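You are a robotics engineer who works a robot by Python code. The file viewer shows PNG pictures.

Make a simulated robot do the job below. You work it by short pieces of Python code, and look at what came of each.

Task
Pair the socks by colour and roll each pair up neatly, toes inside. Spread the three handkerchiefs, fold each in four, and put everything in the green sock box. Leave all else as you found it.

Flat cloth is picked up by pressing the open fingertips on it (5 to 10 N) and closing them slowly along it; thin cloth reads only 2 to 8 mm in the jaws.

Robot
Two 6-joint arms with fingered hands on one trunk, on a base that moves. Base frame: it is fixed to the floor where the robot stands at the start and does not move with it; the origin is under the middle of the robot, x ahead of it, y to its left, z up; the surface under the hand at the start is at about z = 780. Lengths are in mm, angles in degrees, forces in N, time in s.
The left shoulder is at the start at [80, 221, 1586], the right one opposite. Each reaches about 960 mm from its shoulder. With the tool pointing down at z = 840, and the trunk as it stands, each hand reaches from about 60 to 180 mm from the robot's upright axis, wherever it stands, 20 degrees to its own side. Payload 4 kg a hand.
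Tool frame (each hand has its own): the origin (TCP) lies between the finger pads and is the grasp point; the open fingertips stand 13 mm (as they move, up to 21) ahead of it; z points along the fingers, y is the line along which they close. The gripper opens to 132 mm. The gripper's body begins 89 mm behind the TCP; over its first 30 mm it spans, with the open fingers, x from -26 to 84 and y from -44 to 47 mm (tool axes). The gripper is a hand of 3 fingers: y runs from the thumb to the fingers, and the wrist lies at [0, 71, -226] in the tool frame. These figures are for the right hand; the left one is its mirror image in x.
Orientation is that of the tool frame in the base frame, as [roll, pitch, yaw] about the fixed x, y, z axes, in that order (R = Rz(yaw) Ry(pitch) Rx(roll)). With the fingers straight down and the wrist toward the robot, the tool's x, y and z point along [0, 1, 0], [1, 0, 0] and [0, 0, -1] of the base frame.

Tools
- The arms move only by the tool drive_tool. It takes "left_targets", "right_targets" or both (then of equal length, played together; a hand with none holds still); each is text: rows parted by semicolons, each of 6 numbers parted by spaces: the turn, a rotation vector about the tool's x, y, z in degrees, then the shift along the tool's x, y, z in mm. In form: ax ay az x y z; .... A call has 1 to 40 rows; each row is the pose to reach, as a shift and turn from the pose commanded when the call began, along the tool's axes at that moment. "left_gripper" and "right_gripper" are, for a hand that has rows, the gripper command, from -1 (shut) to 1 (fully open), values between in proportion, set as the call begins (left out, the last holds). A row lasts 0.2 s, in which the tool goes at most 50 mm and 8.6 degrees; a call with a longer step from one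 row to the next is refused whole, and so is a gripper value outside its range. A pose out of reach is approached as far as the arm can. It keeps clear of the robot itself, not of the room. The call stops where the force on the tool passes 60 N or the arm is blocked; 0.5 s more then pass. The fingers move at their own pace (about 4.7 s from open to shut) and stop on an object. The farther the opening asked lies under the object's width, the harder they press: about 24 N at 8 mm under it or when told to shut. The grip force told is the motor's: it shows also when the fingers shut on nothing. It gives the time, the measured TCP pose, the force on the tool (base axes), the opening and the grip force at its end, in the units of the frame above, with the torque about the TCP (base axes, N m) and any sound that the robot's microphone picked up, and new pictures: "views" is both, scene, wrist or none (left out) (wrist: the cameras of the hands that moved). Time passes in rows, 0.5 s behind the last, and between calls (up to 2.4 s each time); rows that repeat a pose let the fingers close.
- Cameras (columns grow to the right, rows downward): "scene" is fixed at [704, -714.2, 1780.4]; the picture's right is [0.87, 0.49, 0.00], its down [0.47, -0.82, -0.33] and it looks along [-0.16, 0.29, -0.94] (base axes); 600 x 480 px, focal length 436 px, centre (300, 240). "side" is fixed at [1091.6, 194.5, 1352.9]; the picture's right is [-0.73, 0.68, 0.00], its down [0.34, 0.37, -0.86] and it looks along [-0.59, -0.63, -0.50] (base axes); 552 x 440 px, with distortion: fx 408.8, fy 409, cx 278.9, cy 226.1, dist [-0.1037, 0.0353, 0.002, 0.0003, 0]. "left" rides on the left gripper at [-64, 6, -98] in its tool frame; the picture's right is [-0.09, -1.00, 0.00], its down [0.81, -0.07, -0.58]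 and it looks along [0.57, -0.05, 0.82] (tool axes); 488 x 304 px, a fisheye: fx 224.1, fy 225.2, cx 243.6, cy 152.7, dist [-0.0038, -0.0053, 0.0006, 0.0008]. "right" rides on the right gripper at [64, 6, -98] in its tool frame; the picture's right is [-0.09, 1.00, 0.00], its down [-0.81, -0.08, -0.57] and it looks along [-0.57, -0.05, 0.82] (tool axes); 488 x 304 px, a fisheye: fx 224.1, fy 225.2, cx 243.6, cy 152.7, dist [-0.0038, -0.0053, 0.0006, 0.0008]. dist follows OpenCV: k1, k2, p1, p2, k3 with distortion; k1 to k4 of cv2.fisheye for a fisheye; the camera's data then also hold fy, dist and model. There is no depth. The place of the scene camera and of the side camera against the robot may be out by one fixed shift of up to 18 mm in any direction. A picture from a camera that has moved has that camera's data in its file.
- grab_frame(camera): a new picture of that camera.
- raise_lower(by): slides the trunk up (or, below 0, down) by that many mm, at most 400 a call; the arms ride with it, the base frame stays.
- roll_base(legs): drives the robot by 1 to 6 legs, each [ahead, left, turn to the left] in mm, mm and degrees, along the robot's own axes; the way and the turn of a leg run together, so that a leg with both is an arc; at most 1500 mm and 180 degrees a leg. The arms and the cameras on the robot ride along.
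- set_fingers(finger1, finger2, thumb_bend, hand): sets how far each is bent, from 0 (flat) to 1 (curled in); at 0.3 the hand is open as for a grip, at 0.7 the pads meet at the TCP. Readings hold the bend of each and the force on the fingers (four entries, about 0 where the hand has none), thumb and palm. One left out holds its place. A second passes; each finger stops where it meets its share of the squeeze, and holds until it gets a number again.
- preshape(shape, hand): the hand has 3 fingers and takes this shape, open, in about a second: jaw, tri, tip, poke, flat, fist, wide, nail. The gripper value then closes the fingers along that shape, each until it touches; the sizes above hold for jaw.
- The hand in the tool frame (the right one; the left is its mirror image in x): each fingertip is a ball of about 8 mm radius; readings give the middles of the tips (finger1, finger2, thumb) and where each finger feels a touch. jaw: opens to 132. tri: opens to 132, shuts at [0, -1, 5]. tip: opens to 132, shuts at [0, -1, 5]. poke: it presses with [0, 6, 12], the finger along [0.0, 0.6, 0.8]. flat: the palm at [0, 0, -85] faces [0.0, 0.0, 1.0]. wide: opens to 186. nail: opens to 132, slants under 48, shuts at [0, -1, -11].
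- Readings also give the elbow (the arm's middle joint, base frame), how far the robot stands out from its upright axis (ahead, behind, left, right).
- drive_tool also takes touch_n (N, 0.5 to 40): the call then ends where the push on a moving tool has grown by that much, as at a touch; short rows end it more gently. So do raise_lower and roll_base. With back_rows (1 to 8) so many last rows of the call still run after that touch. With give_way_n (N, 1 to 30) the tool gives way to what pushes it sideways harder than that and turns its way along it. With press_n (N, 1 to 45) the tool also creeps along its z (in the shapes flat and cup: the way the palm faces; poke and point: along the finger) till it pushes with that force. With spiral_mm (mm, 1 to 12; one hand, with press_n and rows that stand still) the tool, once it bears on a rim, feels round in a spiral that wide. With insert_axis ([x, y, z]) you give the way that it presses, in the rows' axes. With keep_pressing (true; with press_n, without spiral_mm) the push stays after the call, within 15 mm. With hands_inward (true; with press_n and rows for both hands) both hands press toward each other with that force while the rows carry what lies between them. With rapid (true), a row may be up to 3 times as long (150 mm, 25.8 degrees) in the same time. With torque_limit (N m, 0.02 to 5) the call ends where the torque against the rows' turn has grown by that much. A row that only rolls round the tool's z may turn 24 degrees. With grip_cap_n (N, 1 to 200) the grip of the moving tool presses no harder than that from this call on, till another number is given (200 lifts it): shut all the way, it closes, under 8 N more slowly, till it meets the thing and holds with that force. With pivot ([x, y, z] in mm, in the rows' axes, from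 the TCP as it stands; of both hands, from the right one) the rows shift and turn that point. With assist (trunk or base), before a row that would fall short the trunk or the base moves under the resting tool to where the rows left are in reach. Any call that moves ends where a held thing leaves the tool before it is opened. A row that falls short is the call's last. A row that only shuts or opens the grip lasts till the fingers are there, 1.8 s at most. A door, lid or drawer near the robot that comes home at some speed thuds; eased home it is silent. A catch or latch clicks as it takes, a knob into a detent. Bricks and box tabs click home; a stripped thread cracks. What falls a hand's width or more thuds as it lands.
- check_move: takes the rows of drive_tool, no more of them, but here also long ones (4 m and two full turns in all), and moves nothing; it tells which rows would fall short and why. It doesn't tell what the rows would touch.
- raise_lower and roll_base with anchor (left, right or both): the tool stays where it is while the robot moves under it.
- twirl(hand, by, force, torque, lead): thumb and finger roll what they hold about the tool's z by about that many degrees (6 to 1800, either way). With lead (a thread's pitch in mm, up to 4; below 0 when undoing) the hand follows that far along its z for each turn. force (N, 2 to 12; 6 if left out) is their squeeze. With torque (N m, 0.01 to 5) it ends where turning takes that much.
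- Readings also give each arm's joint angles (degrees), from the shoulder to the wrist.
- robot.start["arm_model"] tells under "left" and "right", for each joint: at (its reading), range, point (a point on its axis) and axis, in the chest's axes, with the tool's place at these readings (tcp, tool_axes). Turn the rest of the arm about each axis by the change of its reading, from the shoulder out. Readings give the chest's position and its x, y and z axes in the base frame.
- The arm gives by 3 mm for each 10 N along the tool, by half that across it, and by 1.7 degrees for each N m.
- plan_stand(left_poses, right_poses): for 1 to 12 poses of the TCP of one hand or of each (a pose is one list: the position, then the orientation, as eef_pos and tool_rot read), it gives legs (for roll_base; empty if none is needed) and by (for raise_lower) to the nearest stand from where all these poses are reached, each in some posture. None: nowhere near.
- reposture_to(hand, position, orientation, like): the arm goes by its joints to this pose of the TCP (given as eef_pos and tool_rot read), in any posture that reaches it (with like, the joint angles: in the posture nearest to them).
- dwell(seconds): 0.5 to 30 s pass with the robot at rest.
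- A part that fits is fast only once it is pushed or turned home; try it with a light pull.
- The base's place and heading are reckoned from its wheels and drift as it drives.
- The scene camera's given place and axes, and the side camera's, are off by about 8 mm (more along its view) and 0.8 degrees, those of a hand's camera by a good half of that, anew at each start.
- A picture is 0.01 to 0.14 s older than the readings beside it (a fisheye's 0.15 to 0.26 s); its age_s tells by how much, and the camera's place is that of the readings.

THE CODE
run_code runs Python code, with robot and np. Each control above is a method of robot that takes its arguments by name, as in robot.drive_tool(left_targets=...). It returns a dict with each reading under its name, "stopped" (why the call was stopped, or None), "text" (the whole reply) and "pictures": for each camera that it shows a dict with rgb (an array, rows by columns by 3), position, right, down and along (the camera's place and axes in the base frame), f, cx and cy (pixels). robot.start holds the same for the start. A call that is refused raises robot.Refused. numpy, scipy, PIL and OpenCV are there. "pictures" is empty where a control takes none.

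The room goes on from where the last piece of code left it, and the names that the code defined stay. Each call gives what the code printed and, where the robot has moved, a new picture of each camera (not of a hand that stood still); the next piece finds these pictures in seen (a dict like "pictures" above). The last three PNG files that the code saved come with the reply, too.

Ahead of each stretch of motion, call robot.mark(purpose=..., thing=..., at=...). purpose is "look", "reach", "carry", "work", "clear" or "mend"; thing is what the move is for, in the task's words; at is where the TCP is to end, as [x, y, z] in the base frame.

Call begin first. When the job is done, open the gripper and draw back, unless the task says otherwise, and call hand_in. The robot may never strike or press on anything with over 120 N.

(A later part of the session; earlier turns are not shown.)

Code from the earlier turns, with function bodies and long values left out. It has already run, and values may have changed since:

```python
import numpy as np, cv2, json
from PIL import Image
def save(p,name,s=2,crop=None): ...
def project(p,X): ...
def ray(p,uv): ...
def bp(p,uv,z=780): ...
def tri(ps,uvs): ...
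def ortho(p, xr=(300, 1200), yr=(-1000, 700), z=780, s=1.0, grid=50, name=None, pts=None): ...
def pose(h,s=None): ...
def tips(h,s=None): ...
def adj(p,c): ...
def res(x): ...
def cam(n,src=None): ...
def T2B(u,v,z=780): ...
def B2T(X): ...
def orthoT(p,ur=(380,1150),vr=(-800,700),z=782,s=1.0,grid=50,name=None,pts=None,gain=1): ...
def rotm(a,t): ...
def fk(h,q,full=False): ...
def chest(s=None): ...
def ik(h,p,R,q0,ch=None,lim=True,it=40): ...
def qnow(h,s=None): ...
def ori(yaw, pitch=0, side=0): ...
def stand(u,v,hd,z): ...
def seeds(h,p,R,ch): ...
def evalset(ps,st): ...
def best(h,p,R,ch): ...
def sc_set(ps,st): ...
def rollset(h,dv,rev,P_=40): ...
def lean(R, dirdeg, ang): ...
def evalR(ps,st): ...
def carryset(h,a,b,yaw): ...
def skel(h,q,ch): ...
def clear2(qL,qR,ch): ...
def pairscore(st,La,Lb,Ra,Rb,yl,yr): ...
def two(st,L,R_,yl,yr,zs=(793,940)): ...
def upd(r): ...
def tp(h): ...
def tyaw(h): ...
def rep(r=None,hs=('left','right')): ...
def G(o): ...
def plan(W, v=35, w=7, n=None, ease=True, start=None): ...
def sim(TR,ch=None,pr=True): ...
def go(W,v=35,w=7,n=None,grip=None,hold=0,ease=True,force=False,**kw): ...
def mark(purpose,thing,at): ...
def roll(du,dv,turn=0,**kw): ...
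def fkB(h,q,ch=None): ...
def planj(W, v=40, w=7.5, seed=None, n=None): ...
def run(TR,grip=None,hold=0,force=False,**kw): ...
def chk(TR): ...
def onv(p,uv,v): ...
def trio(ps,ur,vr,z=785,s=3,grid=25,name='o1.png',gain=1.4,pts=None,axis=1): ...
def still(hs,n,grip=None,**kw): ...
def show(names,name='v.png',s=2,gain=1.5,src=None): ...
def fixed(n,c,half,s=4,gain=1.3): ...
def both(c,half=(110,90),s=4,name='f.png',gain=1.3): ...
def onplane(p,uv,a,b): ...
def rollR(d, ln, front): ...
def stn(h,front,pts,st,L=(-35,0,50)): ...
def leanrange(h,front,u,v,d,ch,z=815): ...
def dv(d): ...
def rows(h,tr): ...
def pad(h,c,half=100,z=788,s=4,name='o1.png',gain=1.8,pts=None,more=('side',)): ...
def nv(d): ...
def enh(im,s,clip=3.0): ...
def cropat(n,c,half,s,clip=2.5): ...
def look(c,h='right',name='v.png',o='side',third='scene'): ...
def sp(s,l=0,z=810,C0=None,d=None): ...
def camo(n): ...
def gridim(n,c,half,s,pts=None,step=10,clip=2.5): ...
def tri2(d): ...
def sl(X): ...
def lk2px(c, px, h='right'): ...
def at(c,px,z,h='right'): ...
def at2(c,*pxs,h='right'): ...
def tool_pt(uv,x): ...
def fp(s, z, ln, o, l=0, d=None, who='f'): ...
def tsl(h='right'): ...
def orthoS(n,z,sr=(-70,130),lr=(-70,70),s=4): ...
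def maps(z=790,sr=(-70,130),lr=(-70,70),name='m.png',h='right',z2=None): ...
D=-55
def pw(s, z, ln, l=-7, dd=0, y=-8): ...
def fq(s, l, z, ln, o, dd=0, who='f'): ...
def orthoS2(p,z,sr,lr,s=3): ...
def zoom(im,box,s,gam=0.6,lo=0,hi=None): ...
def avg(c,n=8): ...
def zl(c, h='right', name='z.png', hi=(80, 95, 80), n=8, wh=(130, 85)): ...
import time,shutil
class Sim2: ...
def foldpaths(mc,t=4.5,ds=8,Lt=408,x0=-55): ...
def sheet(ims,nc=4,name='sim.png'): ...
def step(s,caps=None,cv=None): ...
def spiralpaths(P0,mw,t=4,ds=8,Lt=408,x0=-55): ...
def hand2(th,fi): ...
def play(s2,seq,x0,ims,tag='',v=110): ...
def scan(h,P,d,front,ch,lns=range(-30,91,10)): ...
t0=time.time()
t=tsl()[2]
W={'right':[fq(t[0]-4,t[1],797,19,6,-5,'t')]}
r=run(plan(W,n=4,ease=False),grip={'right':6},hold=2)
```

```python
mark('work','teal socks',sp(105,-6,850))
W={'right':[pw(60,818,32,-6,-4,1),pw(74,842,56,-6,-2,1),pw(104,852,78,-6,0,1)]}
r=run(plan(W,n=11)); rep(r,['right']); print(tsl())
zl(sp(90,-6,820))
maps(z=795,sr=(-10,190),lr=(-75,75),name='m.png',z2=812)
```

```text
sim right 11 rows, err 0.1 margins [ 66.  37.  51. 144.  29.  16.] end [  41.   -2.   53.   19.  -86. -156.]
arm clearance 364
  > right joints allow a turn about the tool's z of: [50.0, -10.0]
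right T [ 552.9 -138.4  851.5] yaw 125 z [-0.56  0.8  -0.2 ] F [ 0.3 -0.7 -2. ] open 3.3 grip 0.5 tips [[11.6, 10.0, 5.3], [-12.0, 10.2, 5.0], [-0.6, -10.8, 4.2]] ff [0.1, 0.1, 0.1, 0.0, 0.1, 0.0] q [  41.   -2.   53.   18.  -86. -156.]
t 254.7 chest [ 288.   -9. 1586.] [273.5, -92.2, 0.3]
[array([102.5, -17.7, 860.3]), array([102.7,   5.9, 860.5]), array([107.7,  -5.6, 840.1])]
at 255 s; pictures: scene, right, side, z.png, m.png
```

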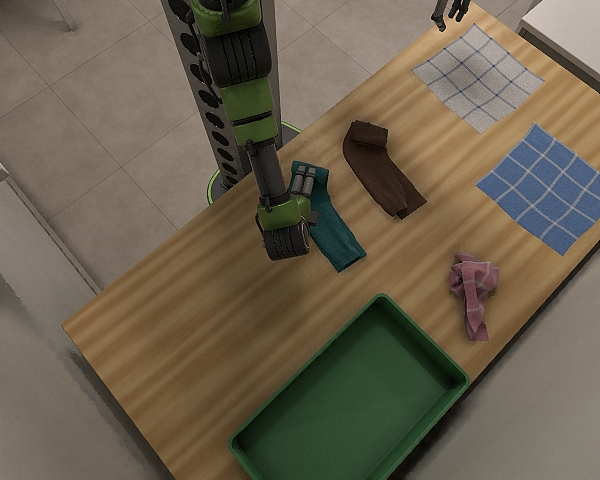

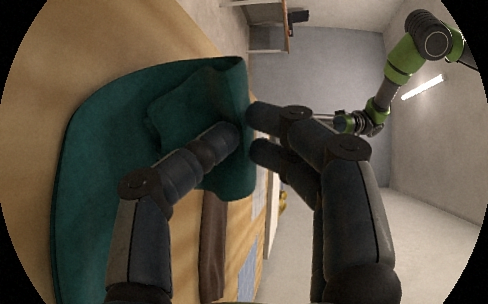

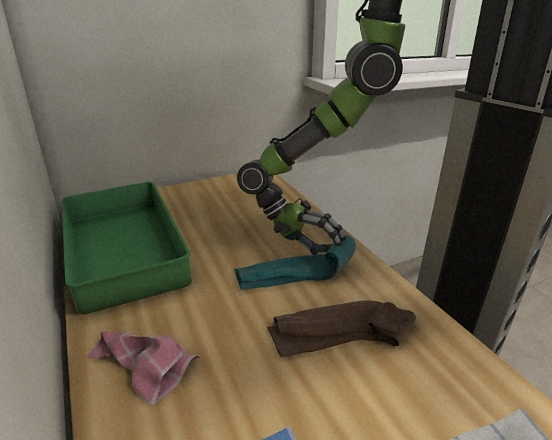

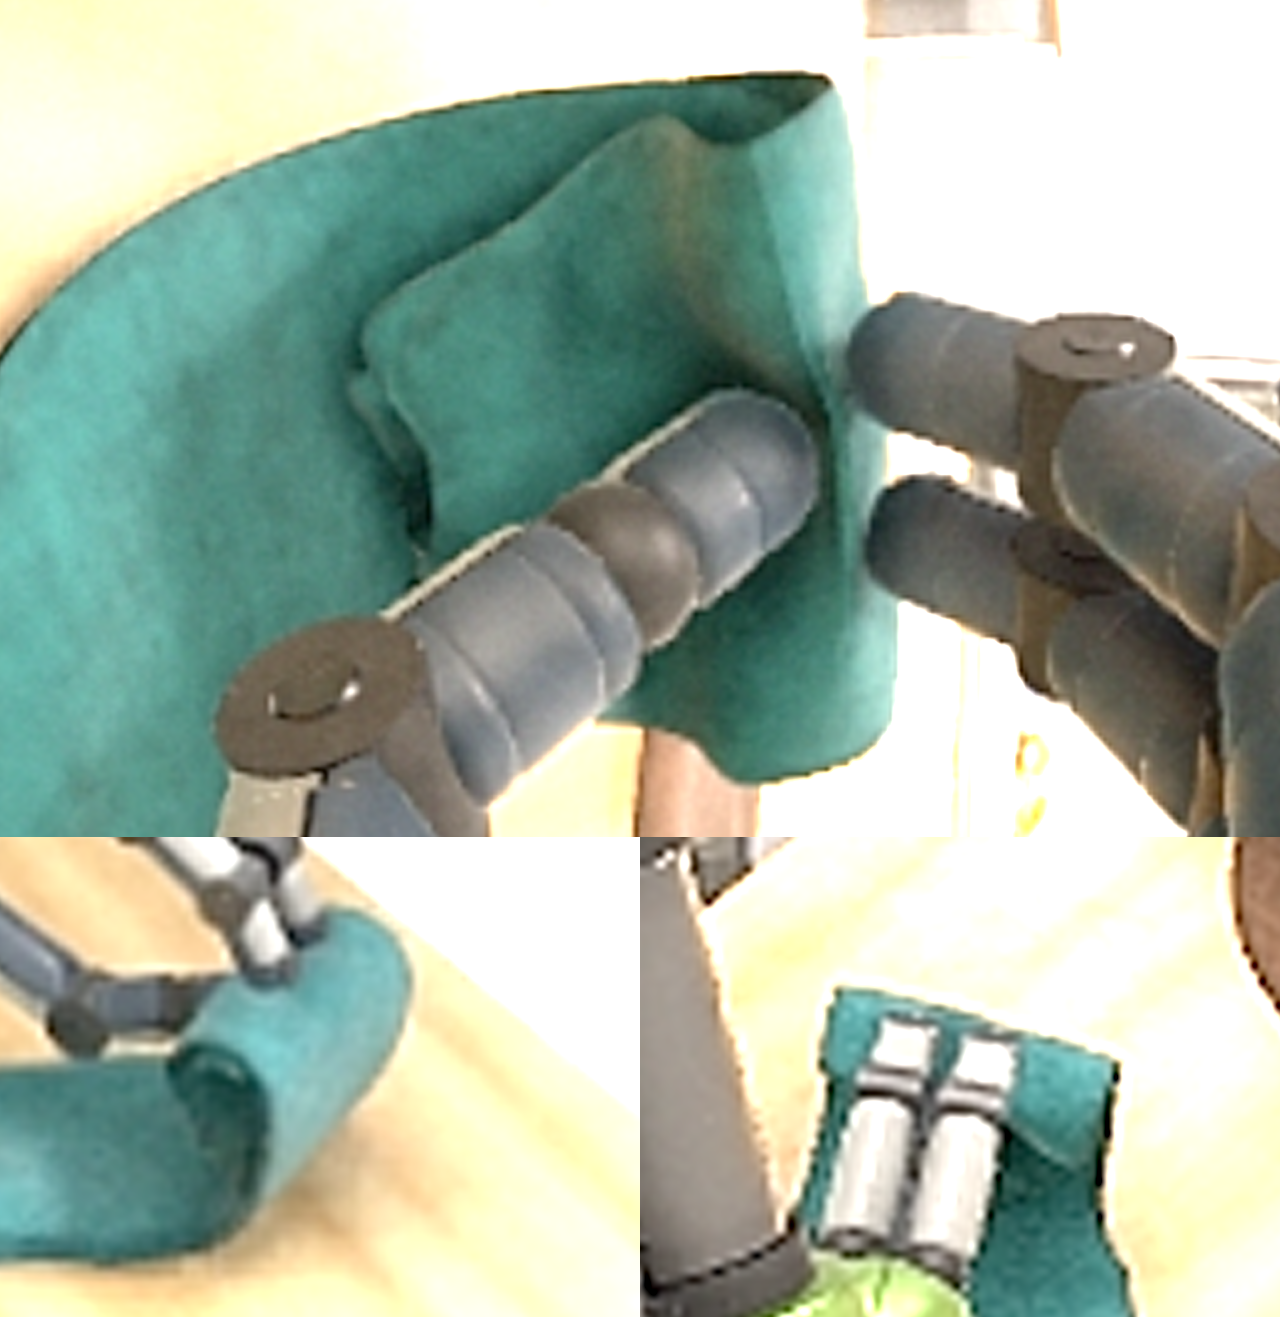

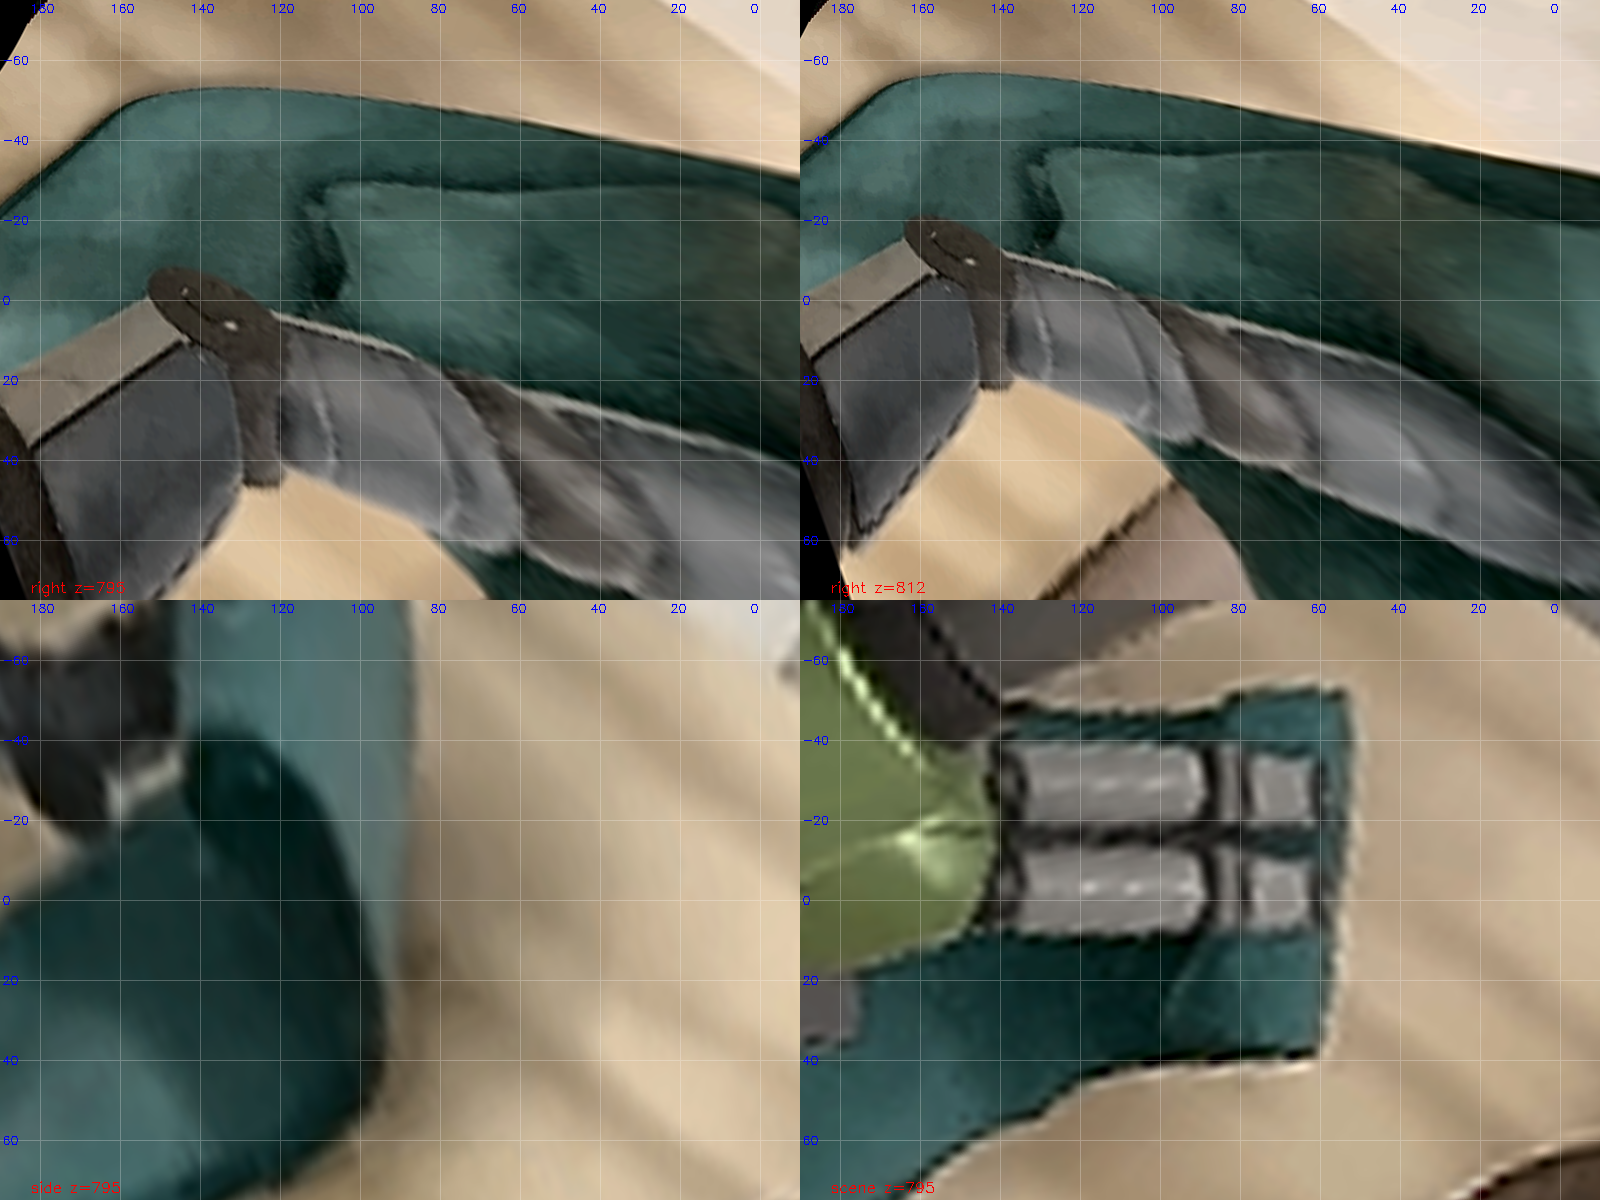

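```python
W={'right':[pw(119,851,78,-5,2,1),pw(138,843,74,-2,5,1),pw(152,831,63,0,8,1)]}
r=run(plan(W,n=8)); rep(r,['right']); print(tsl())
zl(sp(130,-4,810))
maps(z=795,sr=(30,230),lr=(-75,75),name='m.png',z2=812)
```

```text
sim right 8 rows, err 0.3 margins [ 66.  64.  47. 146.  29.  13.] end [  36.   -2.   61.   10.  -79. -157.]
arm clearance 423
  > right joints allow a turn about the tool's z of: [70.0, -10.0]
right T [ 584.3 -172.2  832.3] yaw 133 z [-0.6   0.66 -0.45] F [ 0.2 -0.8 -1.5] open 3.3 grip 0.8 tips [[11.6, 10.0, 5.3], [-12.0, 10.2, 5.0], [-0.6, -10.8, 4.2]] ff [0.0, 0.0, 0.1, 0.0, 0.0, 0.0] q [  37.   -3.   62.   11.  -79. -157.]
t 256.8 chest [ 288.   -9. 1586.] [273.5, -92.2, 0.3]
[array([147.7, -12.5, 838.8]), array([144.8,  10.9, 839.1]), array([156.5,   1. , 820.8])]
at 257 s; pictures: scene, right, side, z.png, m.png
```

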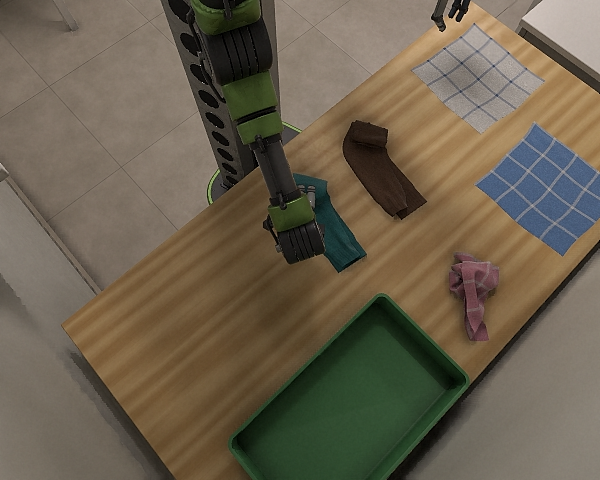

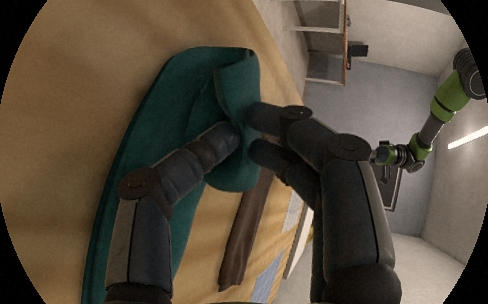

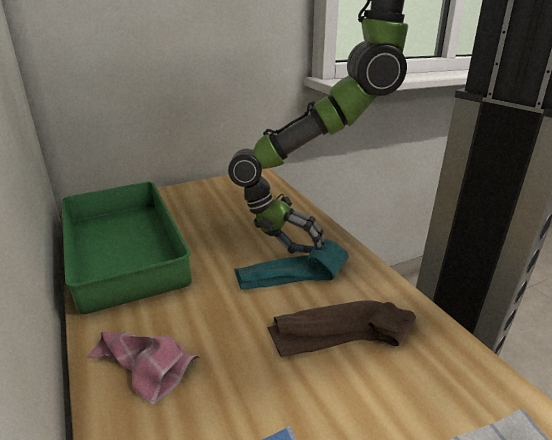

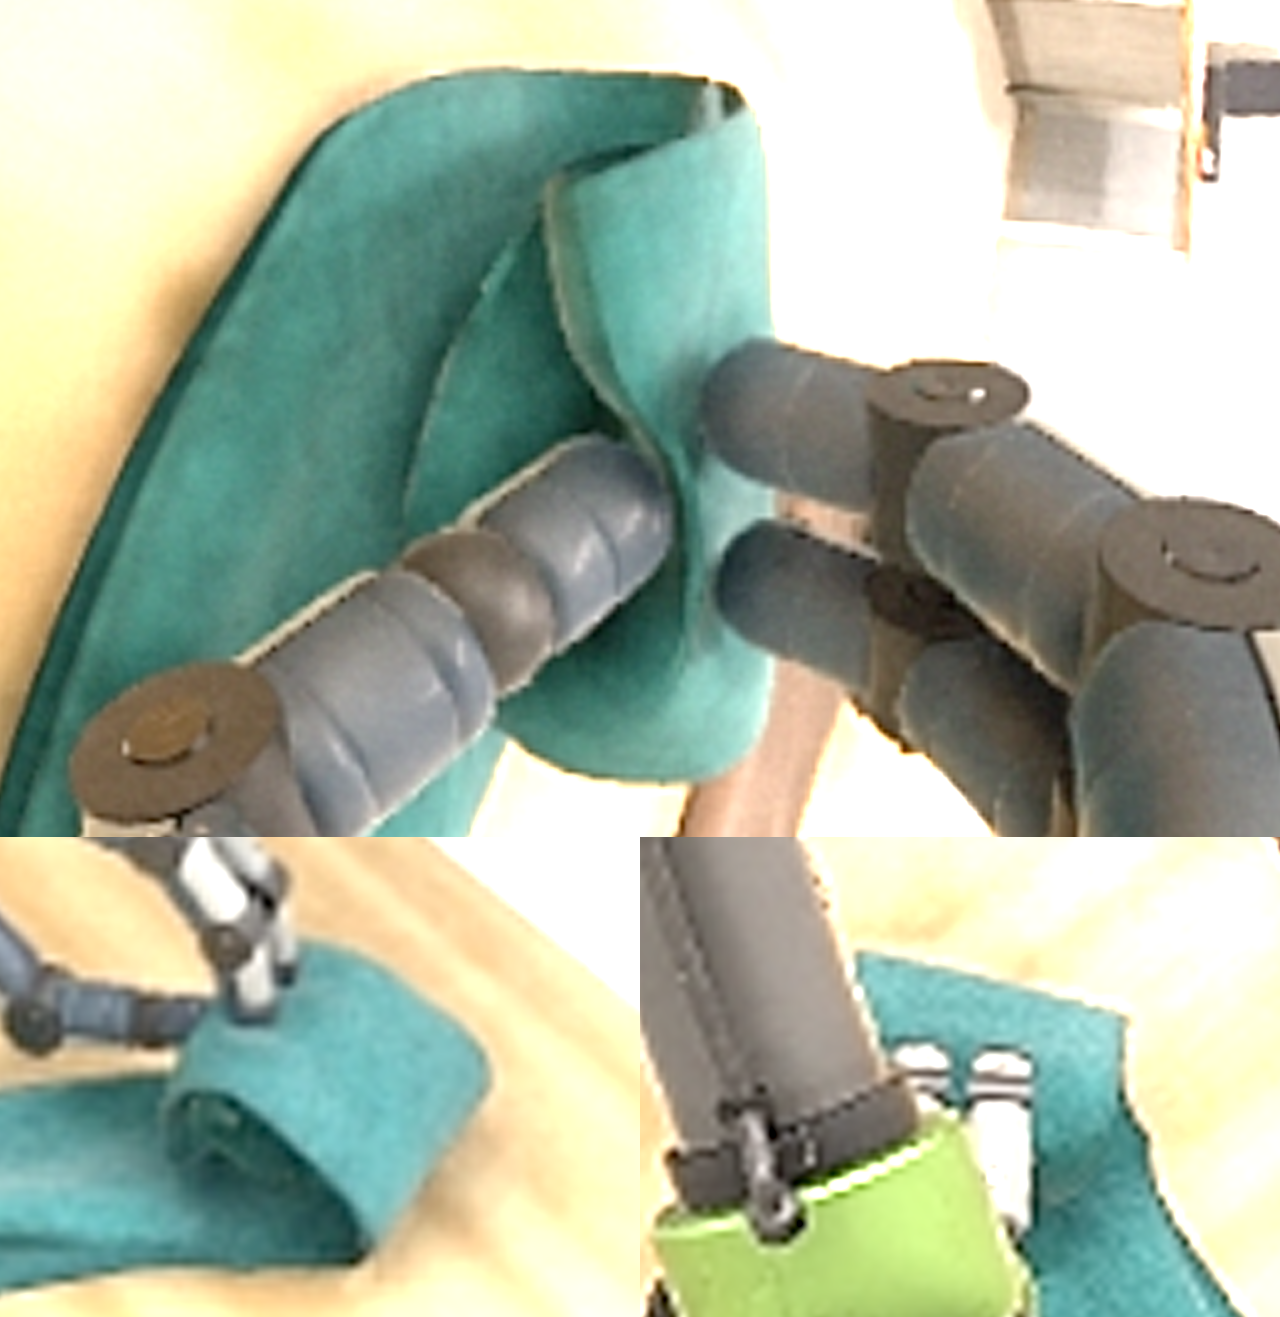

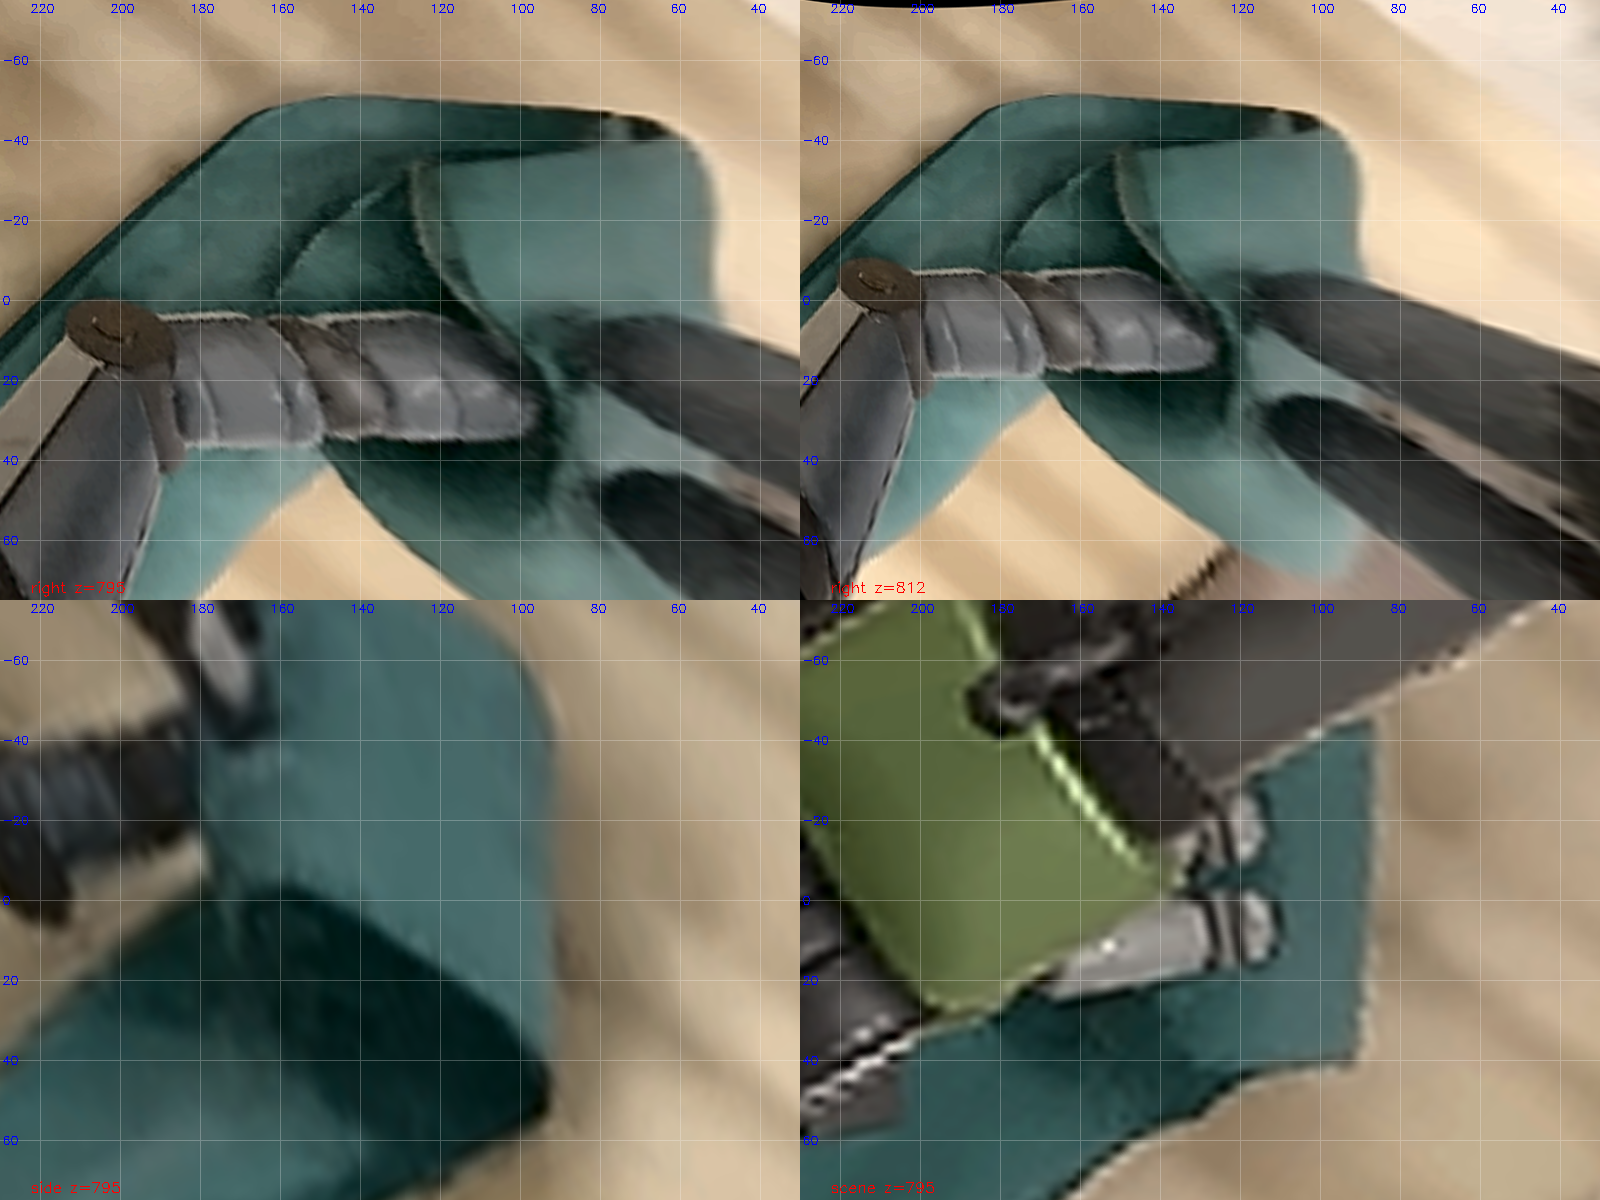

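```python
A=avg('right',24); B=avg('side',24)
def zc(im,box,s,lo,hi,gam=1.0):
    x0,y0,x1,y1=box; a=im[y0:y1,x0:x1,1]
    a=np.clip((a-lo)/(hi-lo),0,1)**gam*255
    return cv2.resize(a.astype(np.float32),None,fx=s,fy=s,interpolation=cv2.INTER_LANCZOS4).clip(0,255).astype(np.uint8)
a=zc(A,(160,40,270,170),8,8,55); b=zc(B,(298,232,353,297),16,10,62)
Image.fromarray(np.hstack([a,b])).save('z.png')
```

```text
at 257 s; pictures: z.png
```

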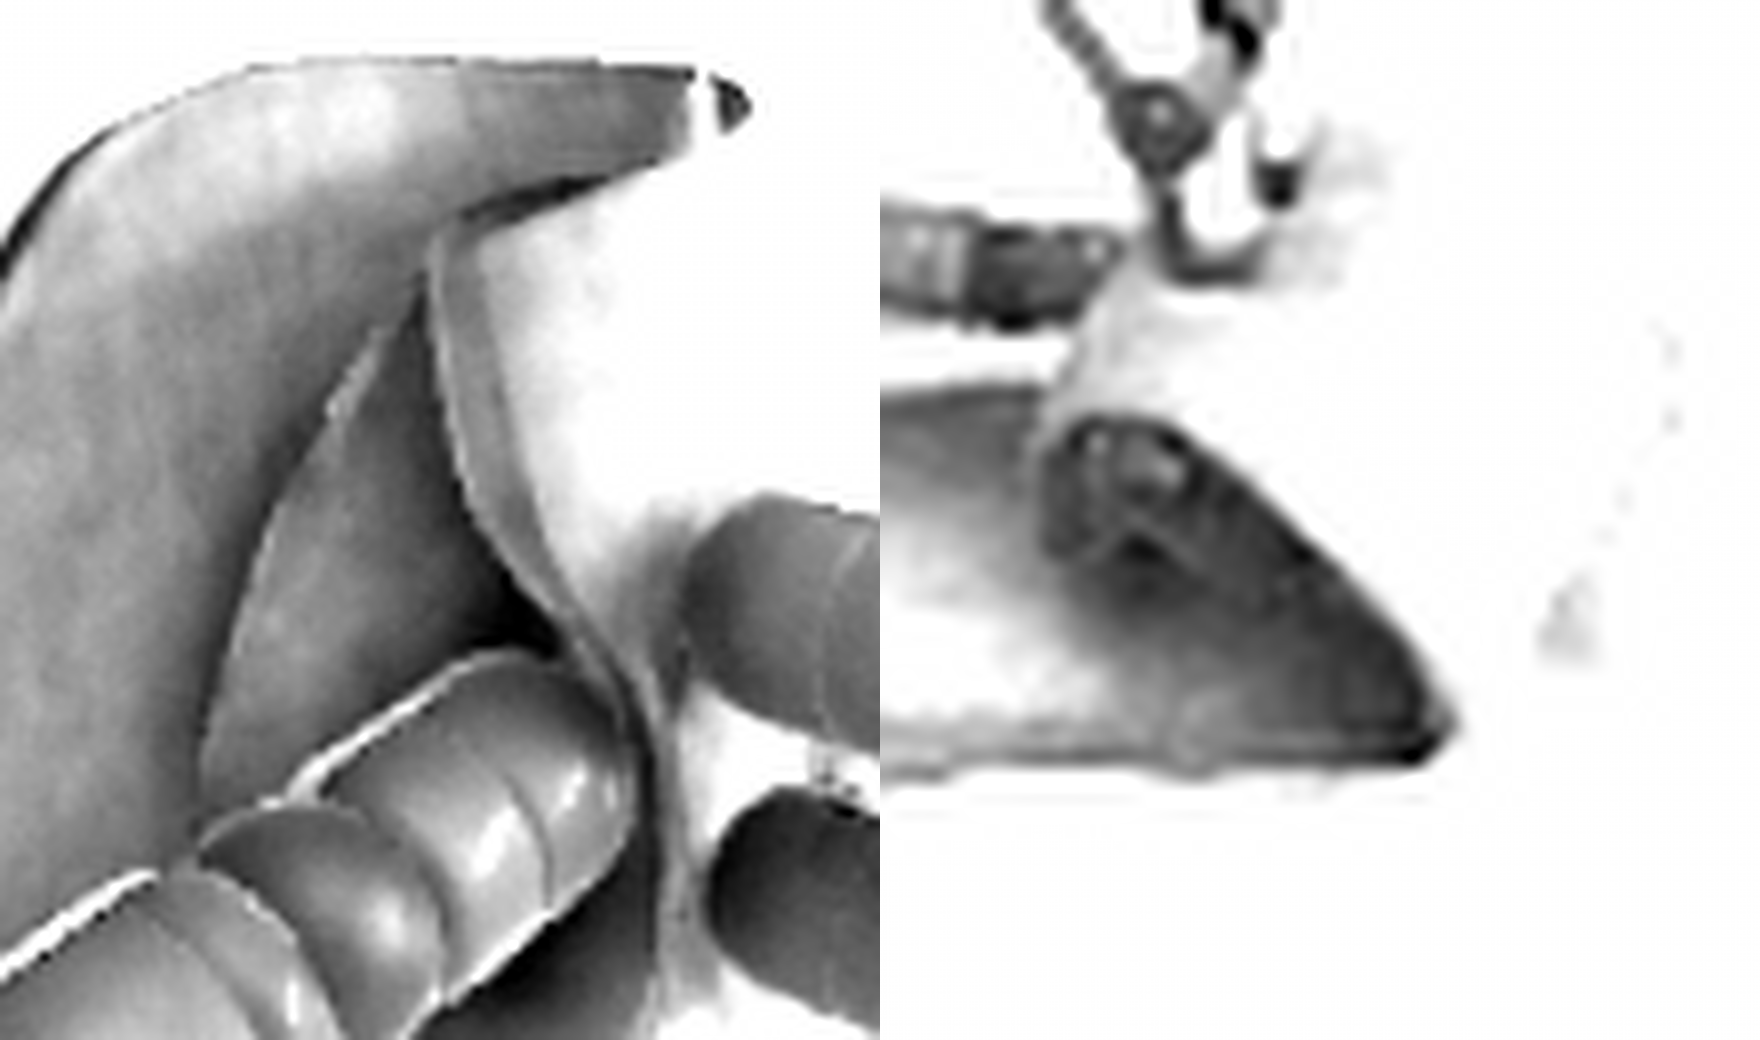

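```python
W={'right':[pw(166,833,63,3,11,1),pw(178,829,60,6,14,1),pw(183,821,52,7,15,1)]}
r=run(plan(W,n=6)); rep(r,['right']); print(tsl())
zl(sp(155,0,808))
A=avg('right',16); B=avg('side',16)
a=zc(A,(160,40,270,170),8,8,62); b=zc(B,(290,232,345,297),16,10,62)
Image.fromarray(np.hstack([a,b])).save('z2.png')
```

```text
sim right 6 rows, err 0.3 margins [ 71.  62.  56. 154.  36.  12.] end [  33.   -4.   66.    5.  -74. -158.]
arm clearance 416
  > right joints allow a turn about the tool's z of: [80.0, -10.0]
right T [ 609.2 -194.   822.8] yaw 140 z [-0.61  0.5  -0.62] F [ 0.6 -0.9 -1.3] open 3.3 grip 0.2 tips [[11.6, 10.0, 5.3], [-12.0, 10.2, 5.0], [-0.3, -10.2, 3.9]] ff [0.0, 0.1, 0.1, 0.0, 0.0, 0.0] q [  33.   -4.   67.    5.  -74. -158.]
t 258.3 chest [ 288.   -9. 1586.] [273.5, -92.2, 0.3]
[array([180.6,  -5.8, 827.5]), array([174.6,  17. , 827.7]), array([190.6,   9.1, 812.4])]
at 259 s; pictures: scene, right, side, z.png, z2.png
```

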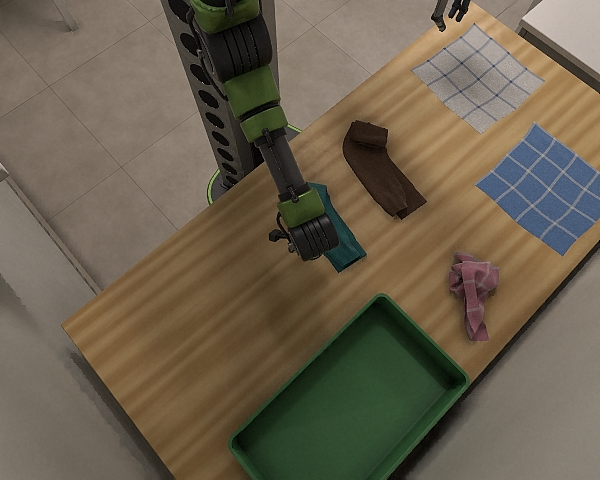

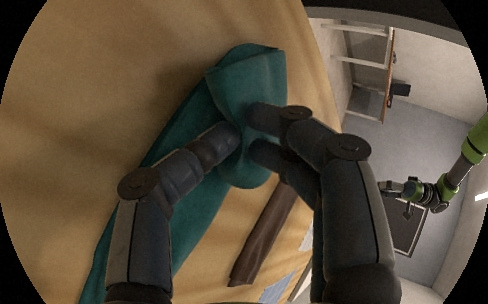

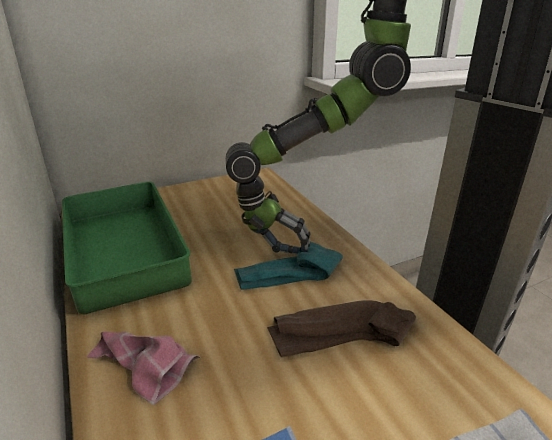

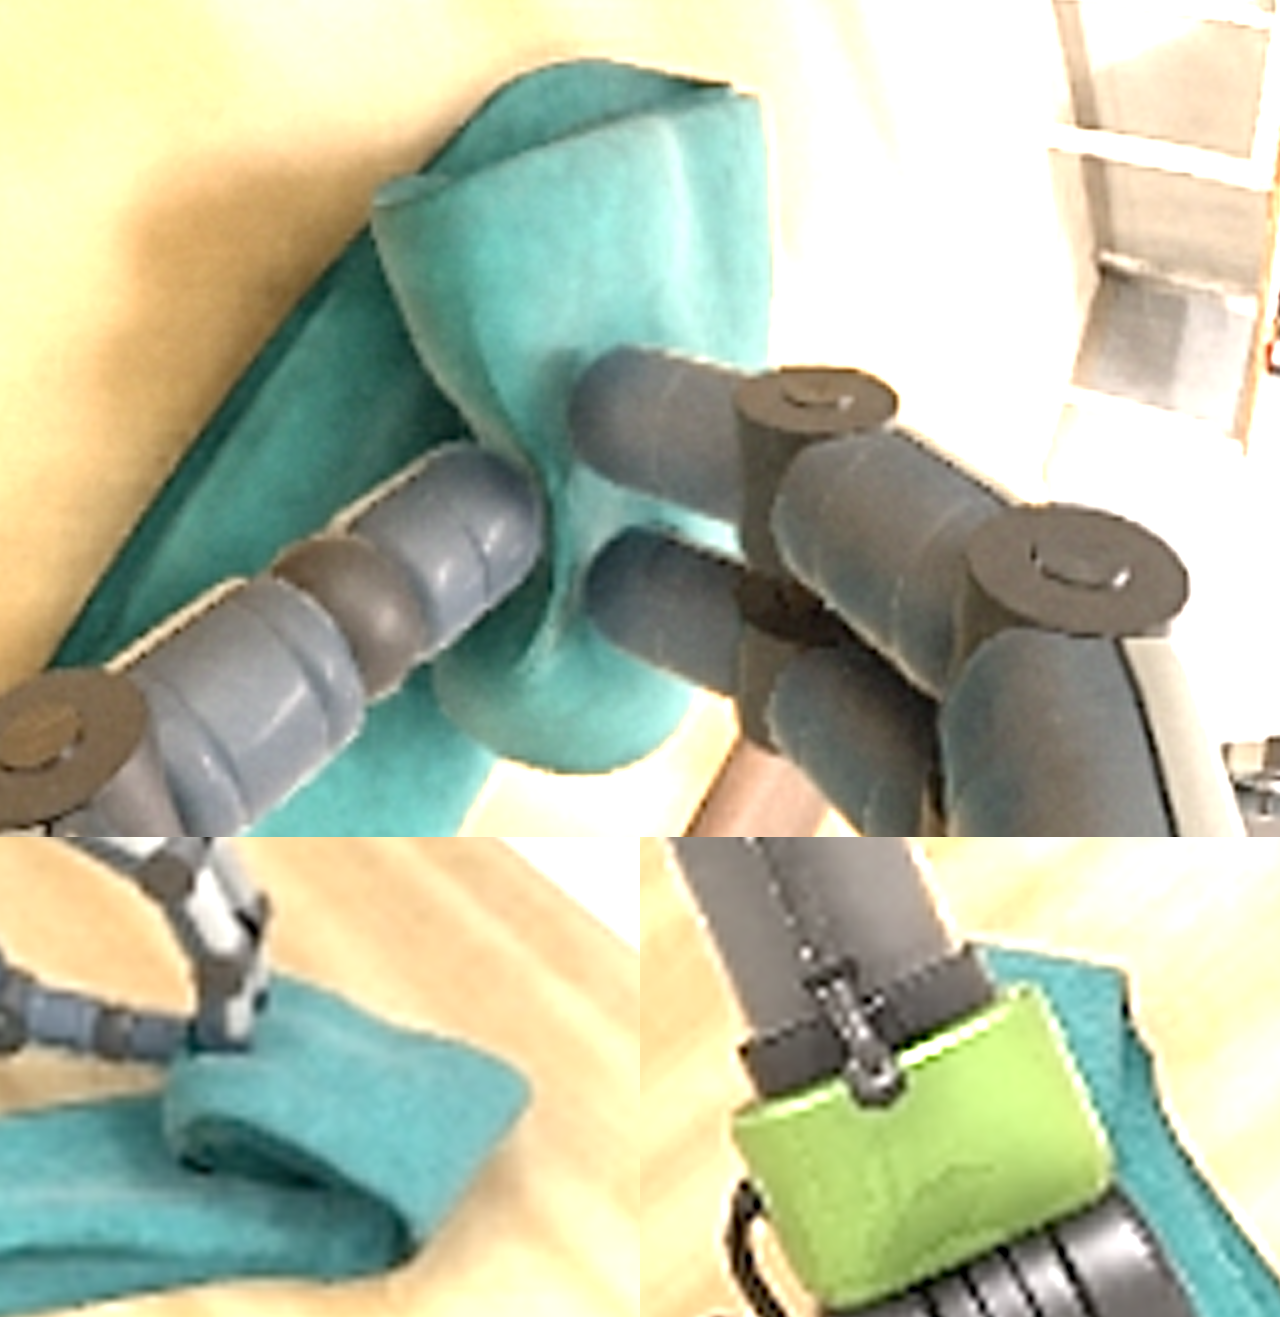

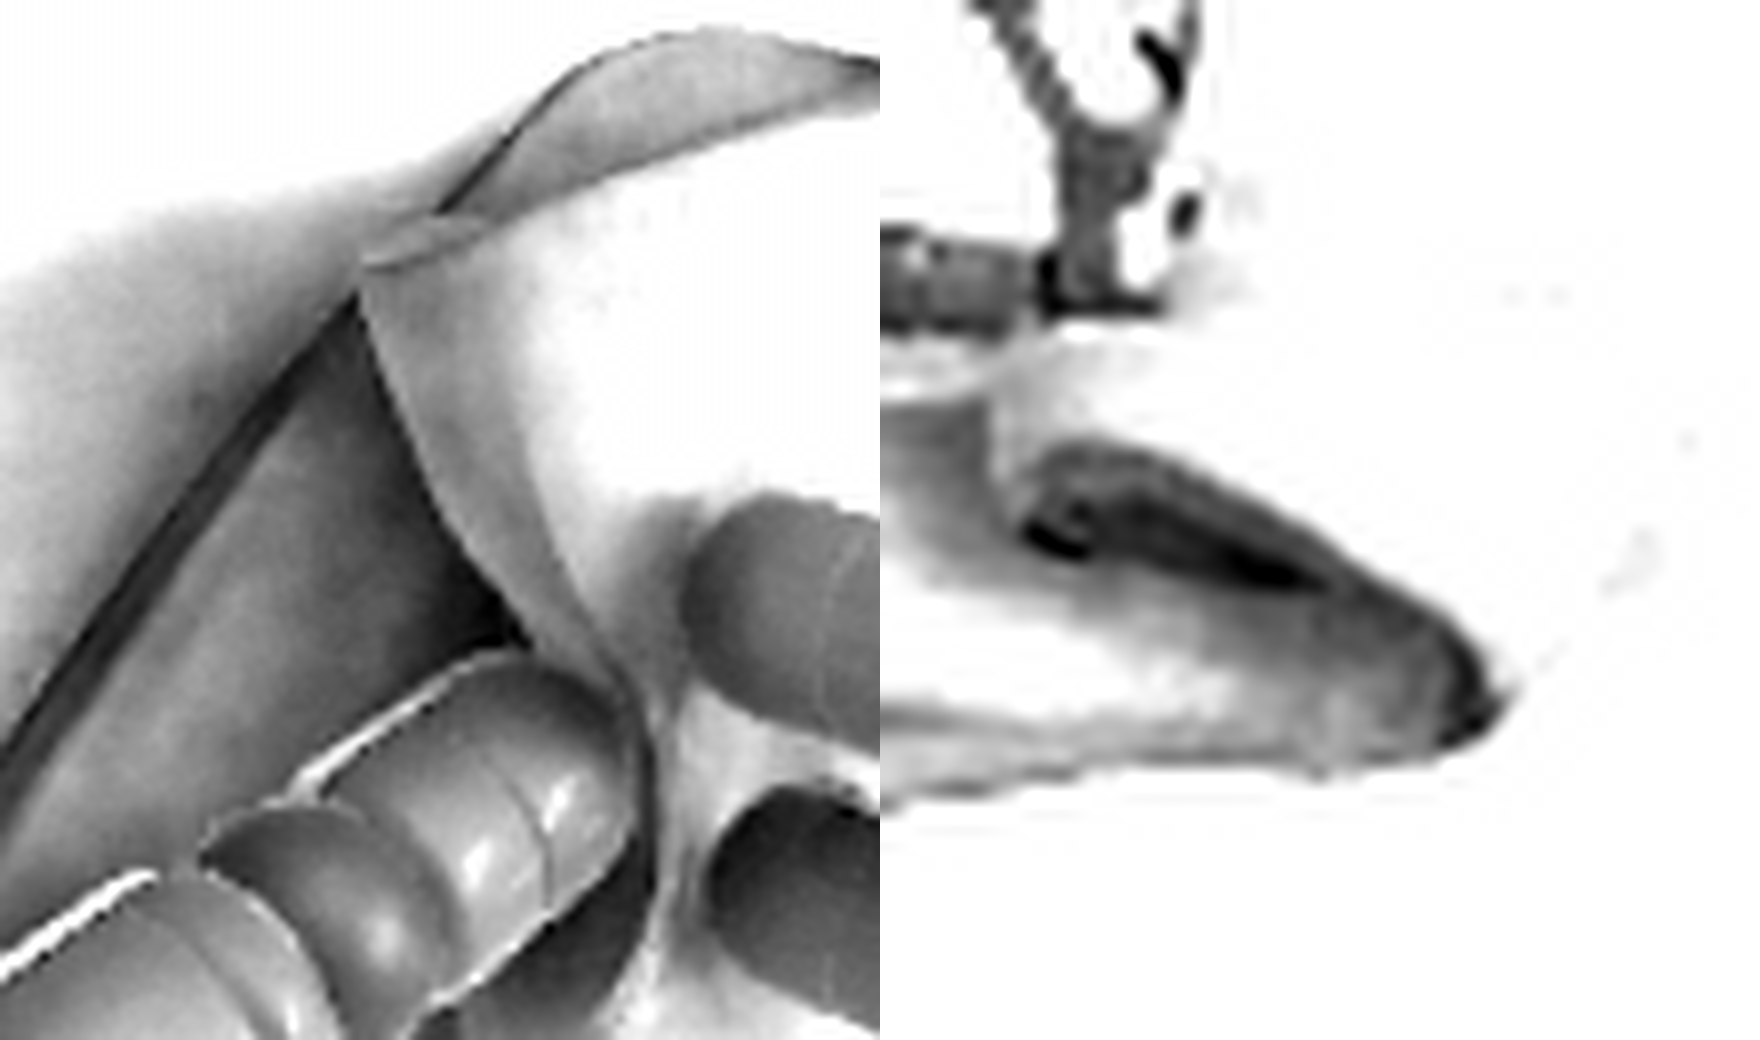

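```python
W={'right':[pw(176,817,48,6,13,1),pw(156,817,46,1,8,1),pw(138,819,46,-2,4,1)]}
r=run(plan(W,n=7)); rep(r,['right']); print(tsl())
zl(sp(120,0,808))
maps(z=795,sr=(30,230),lr=(-75,75),name='m.png',z2=815)
```

```text
sim right 7 rows, err 0.2 margins [ 75.  51.  65. 159.  42.  15.] end [  30.  -15.   79.    4.  -69. -144.]
arm clearance 374
  > right joints allow a turn about the tool's z of: [110.0, -20.0]
right T [ 574.8 -162.4  821.3] yaw 129 z [-0.45  0.56 -0.69] F [ 0.7 -1.  -1.3] open 3.0 grip 0.4 tips [[11.6, 10.0, 5.3], [-12.0, 10.2, 5.0], [-0.3, -10.2, 3.9]] ff [0.0, 0.0, 0.0, 0.0, 0.0, 0.0] q [  30.  -16.   79.    4.  -68. -144.]
t 260.4 chest [ 287.   -9. 1586.] [273.5, -92.2, 0.3]
[array([132.1, -14.3, 824.8]), array([130.4,   9.2, 825.2]), array([146.2,  -1.3, 811.3])]
at 260 s; pictures: scene, right, side, z.png, m.png
```

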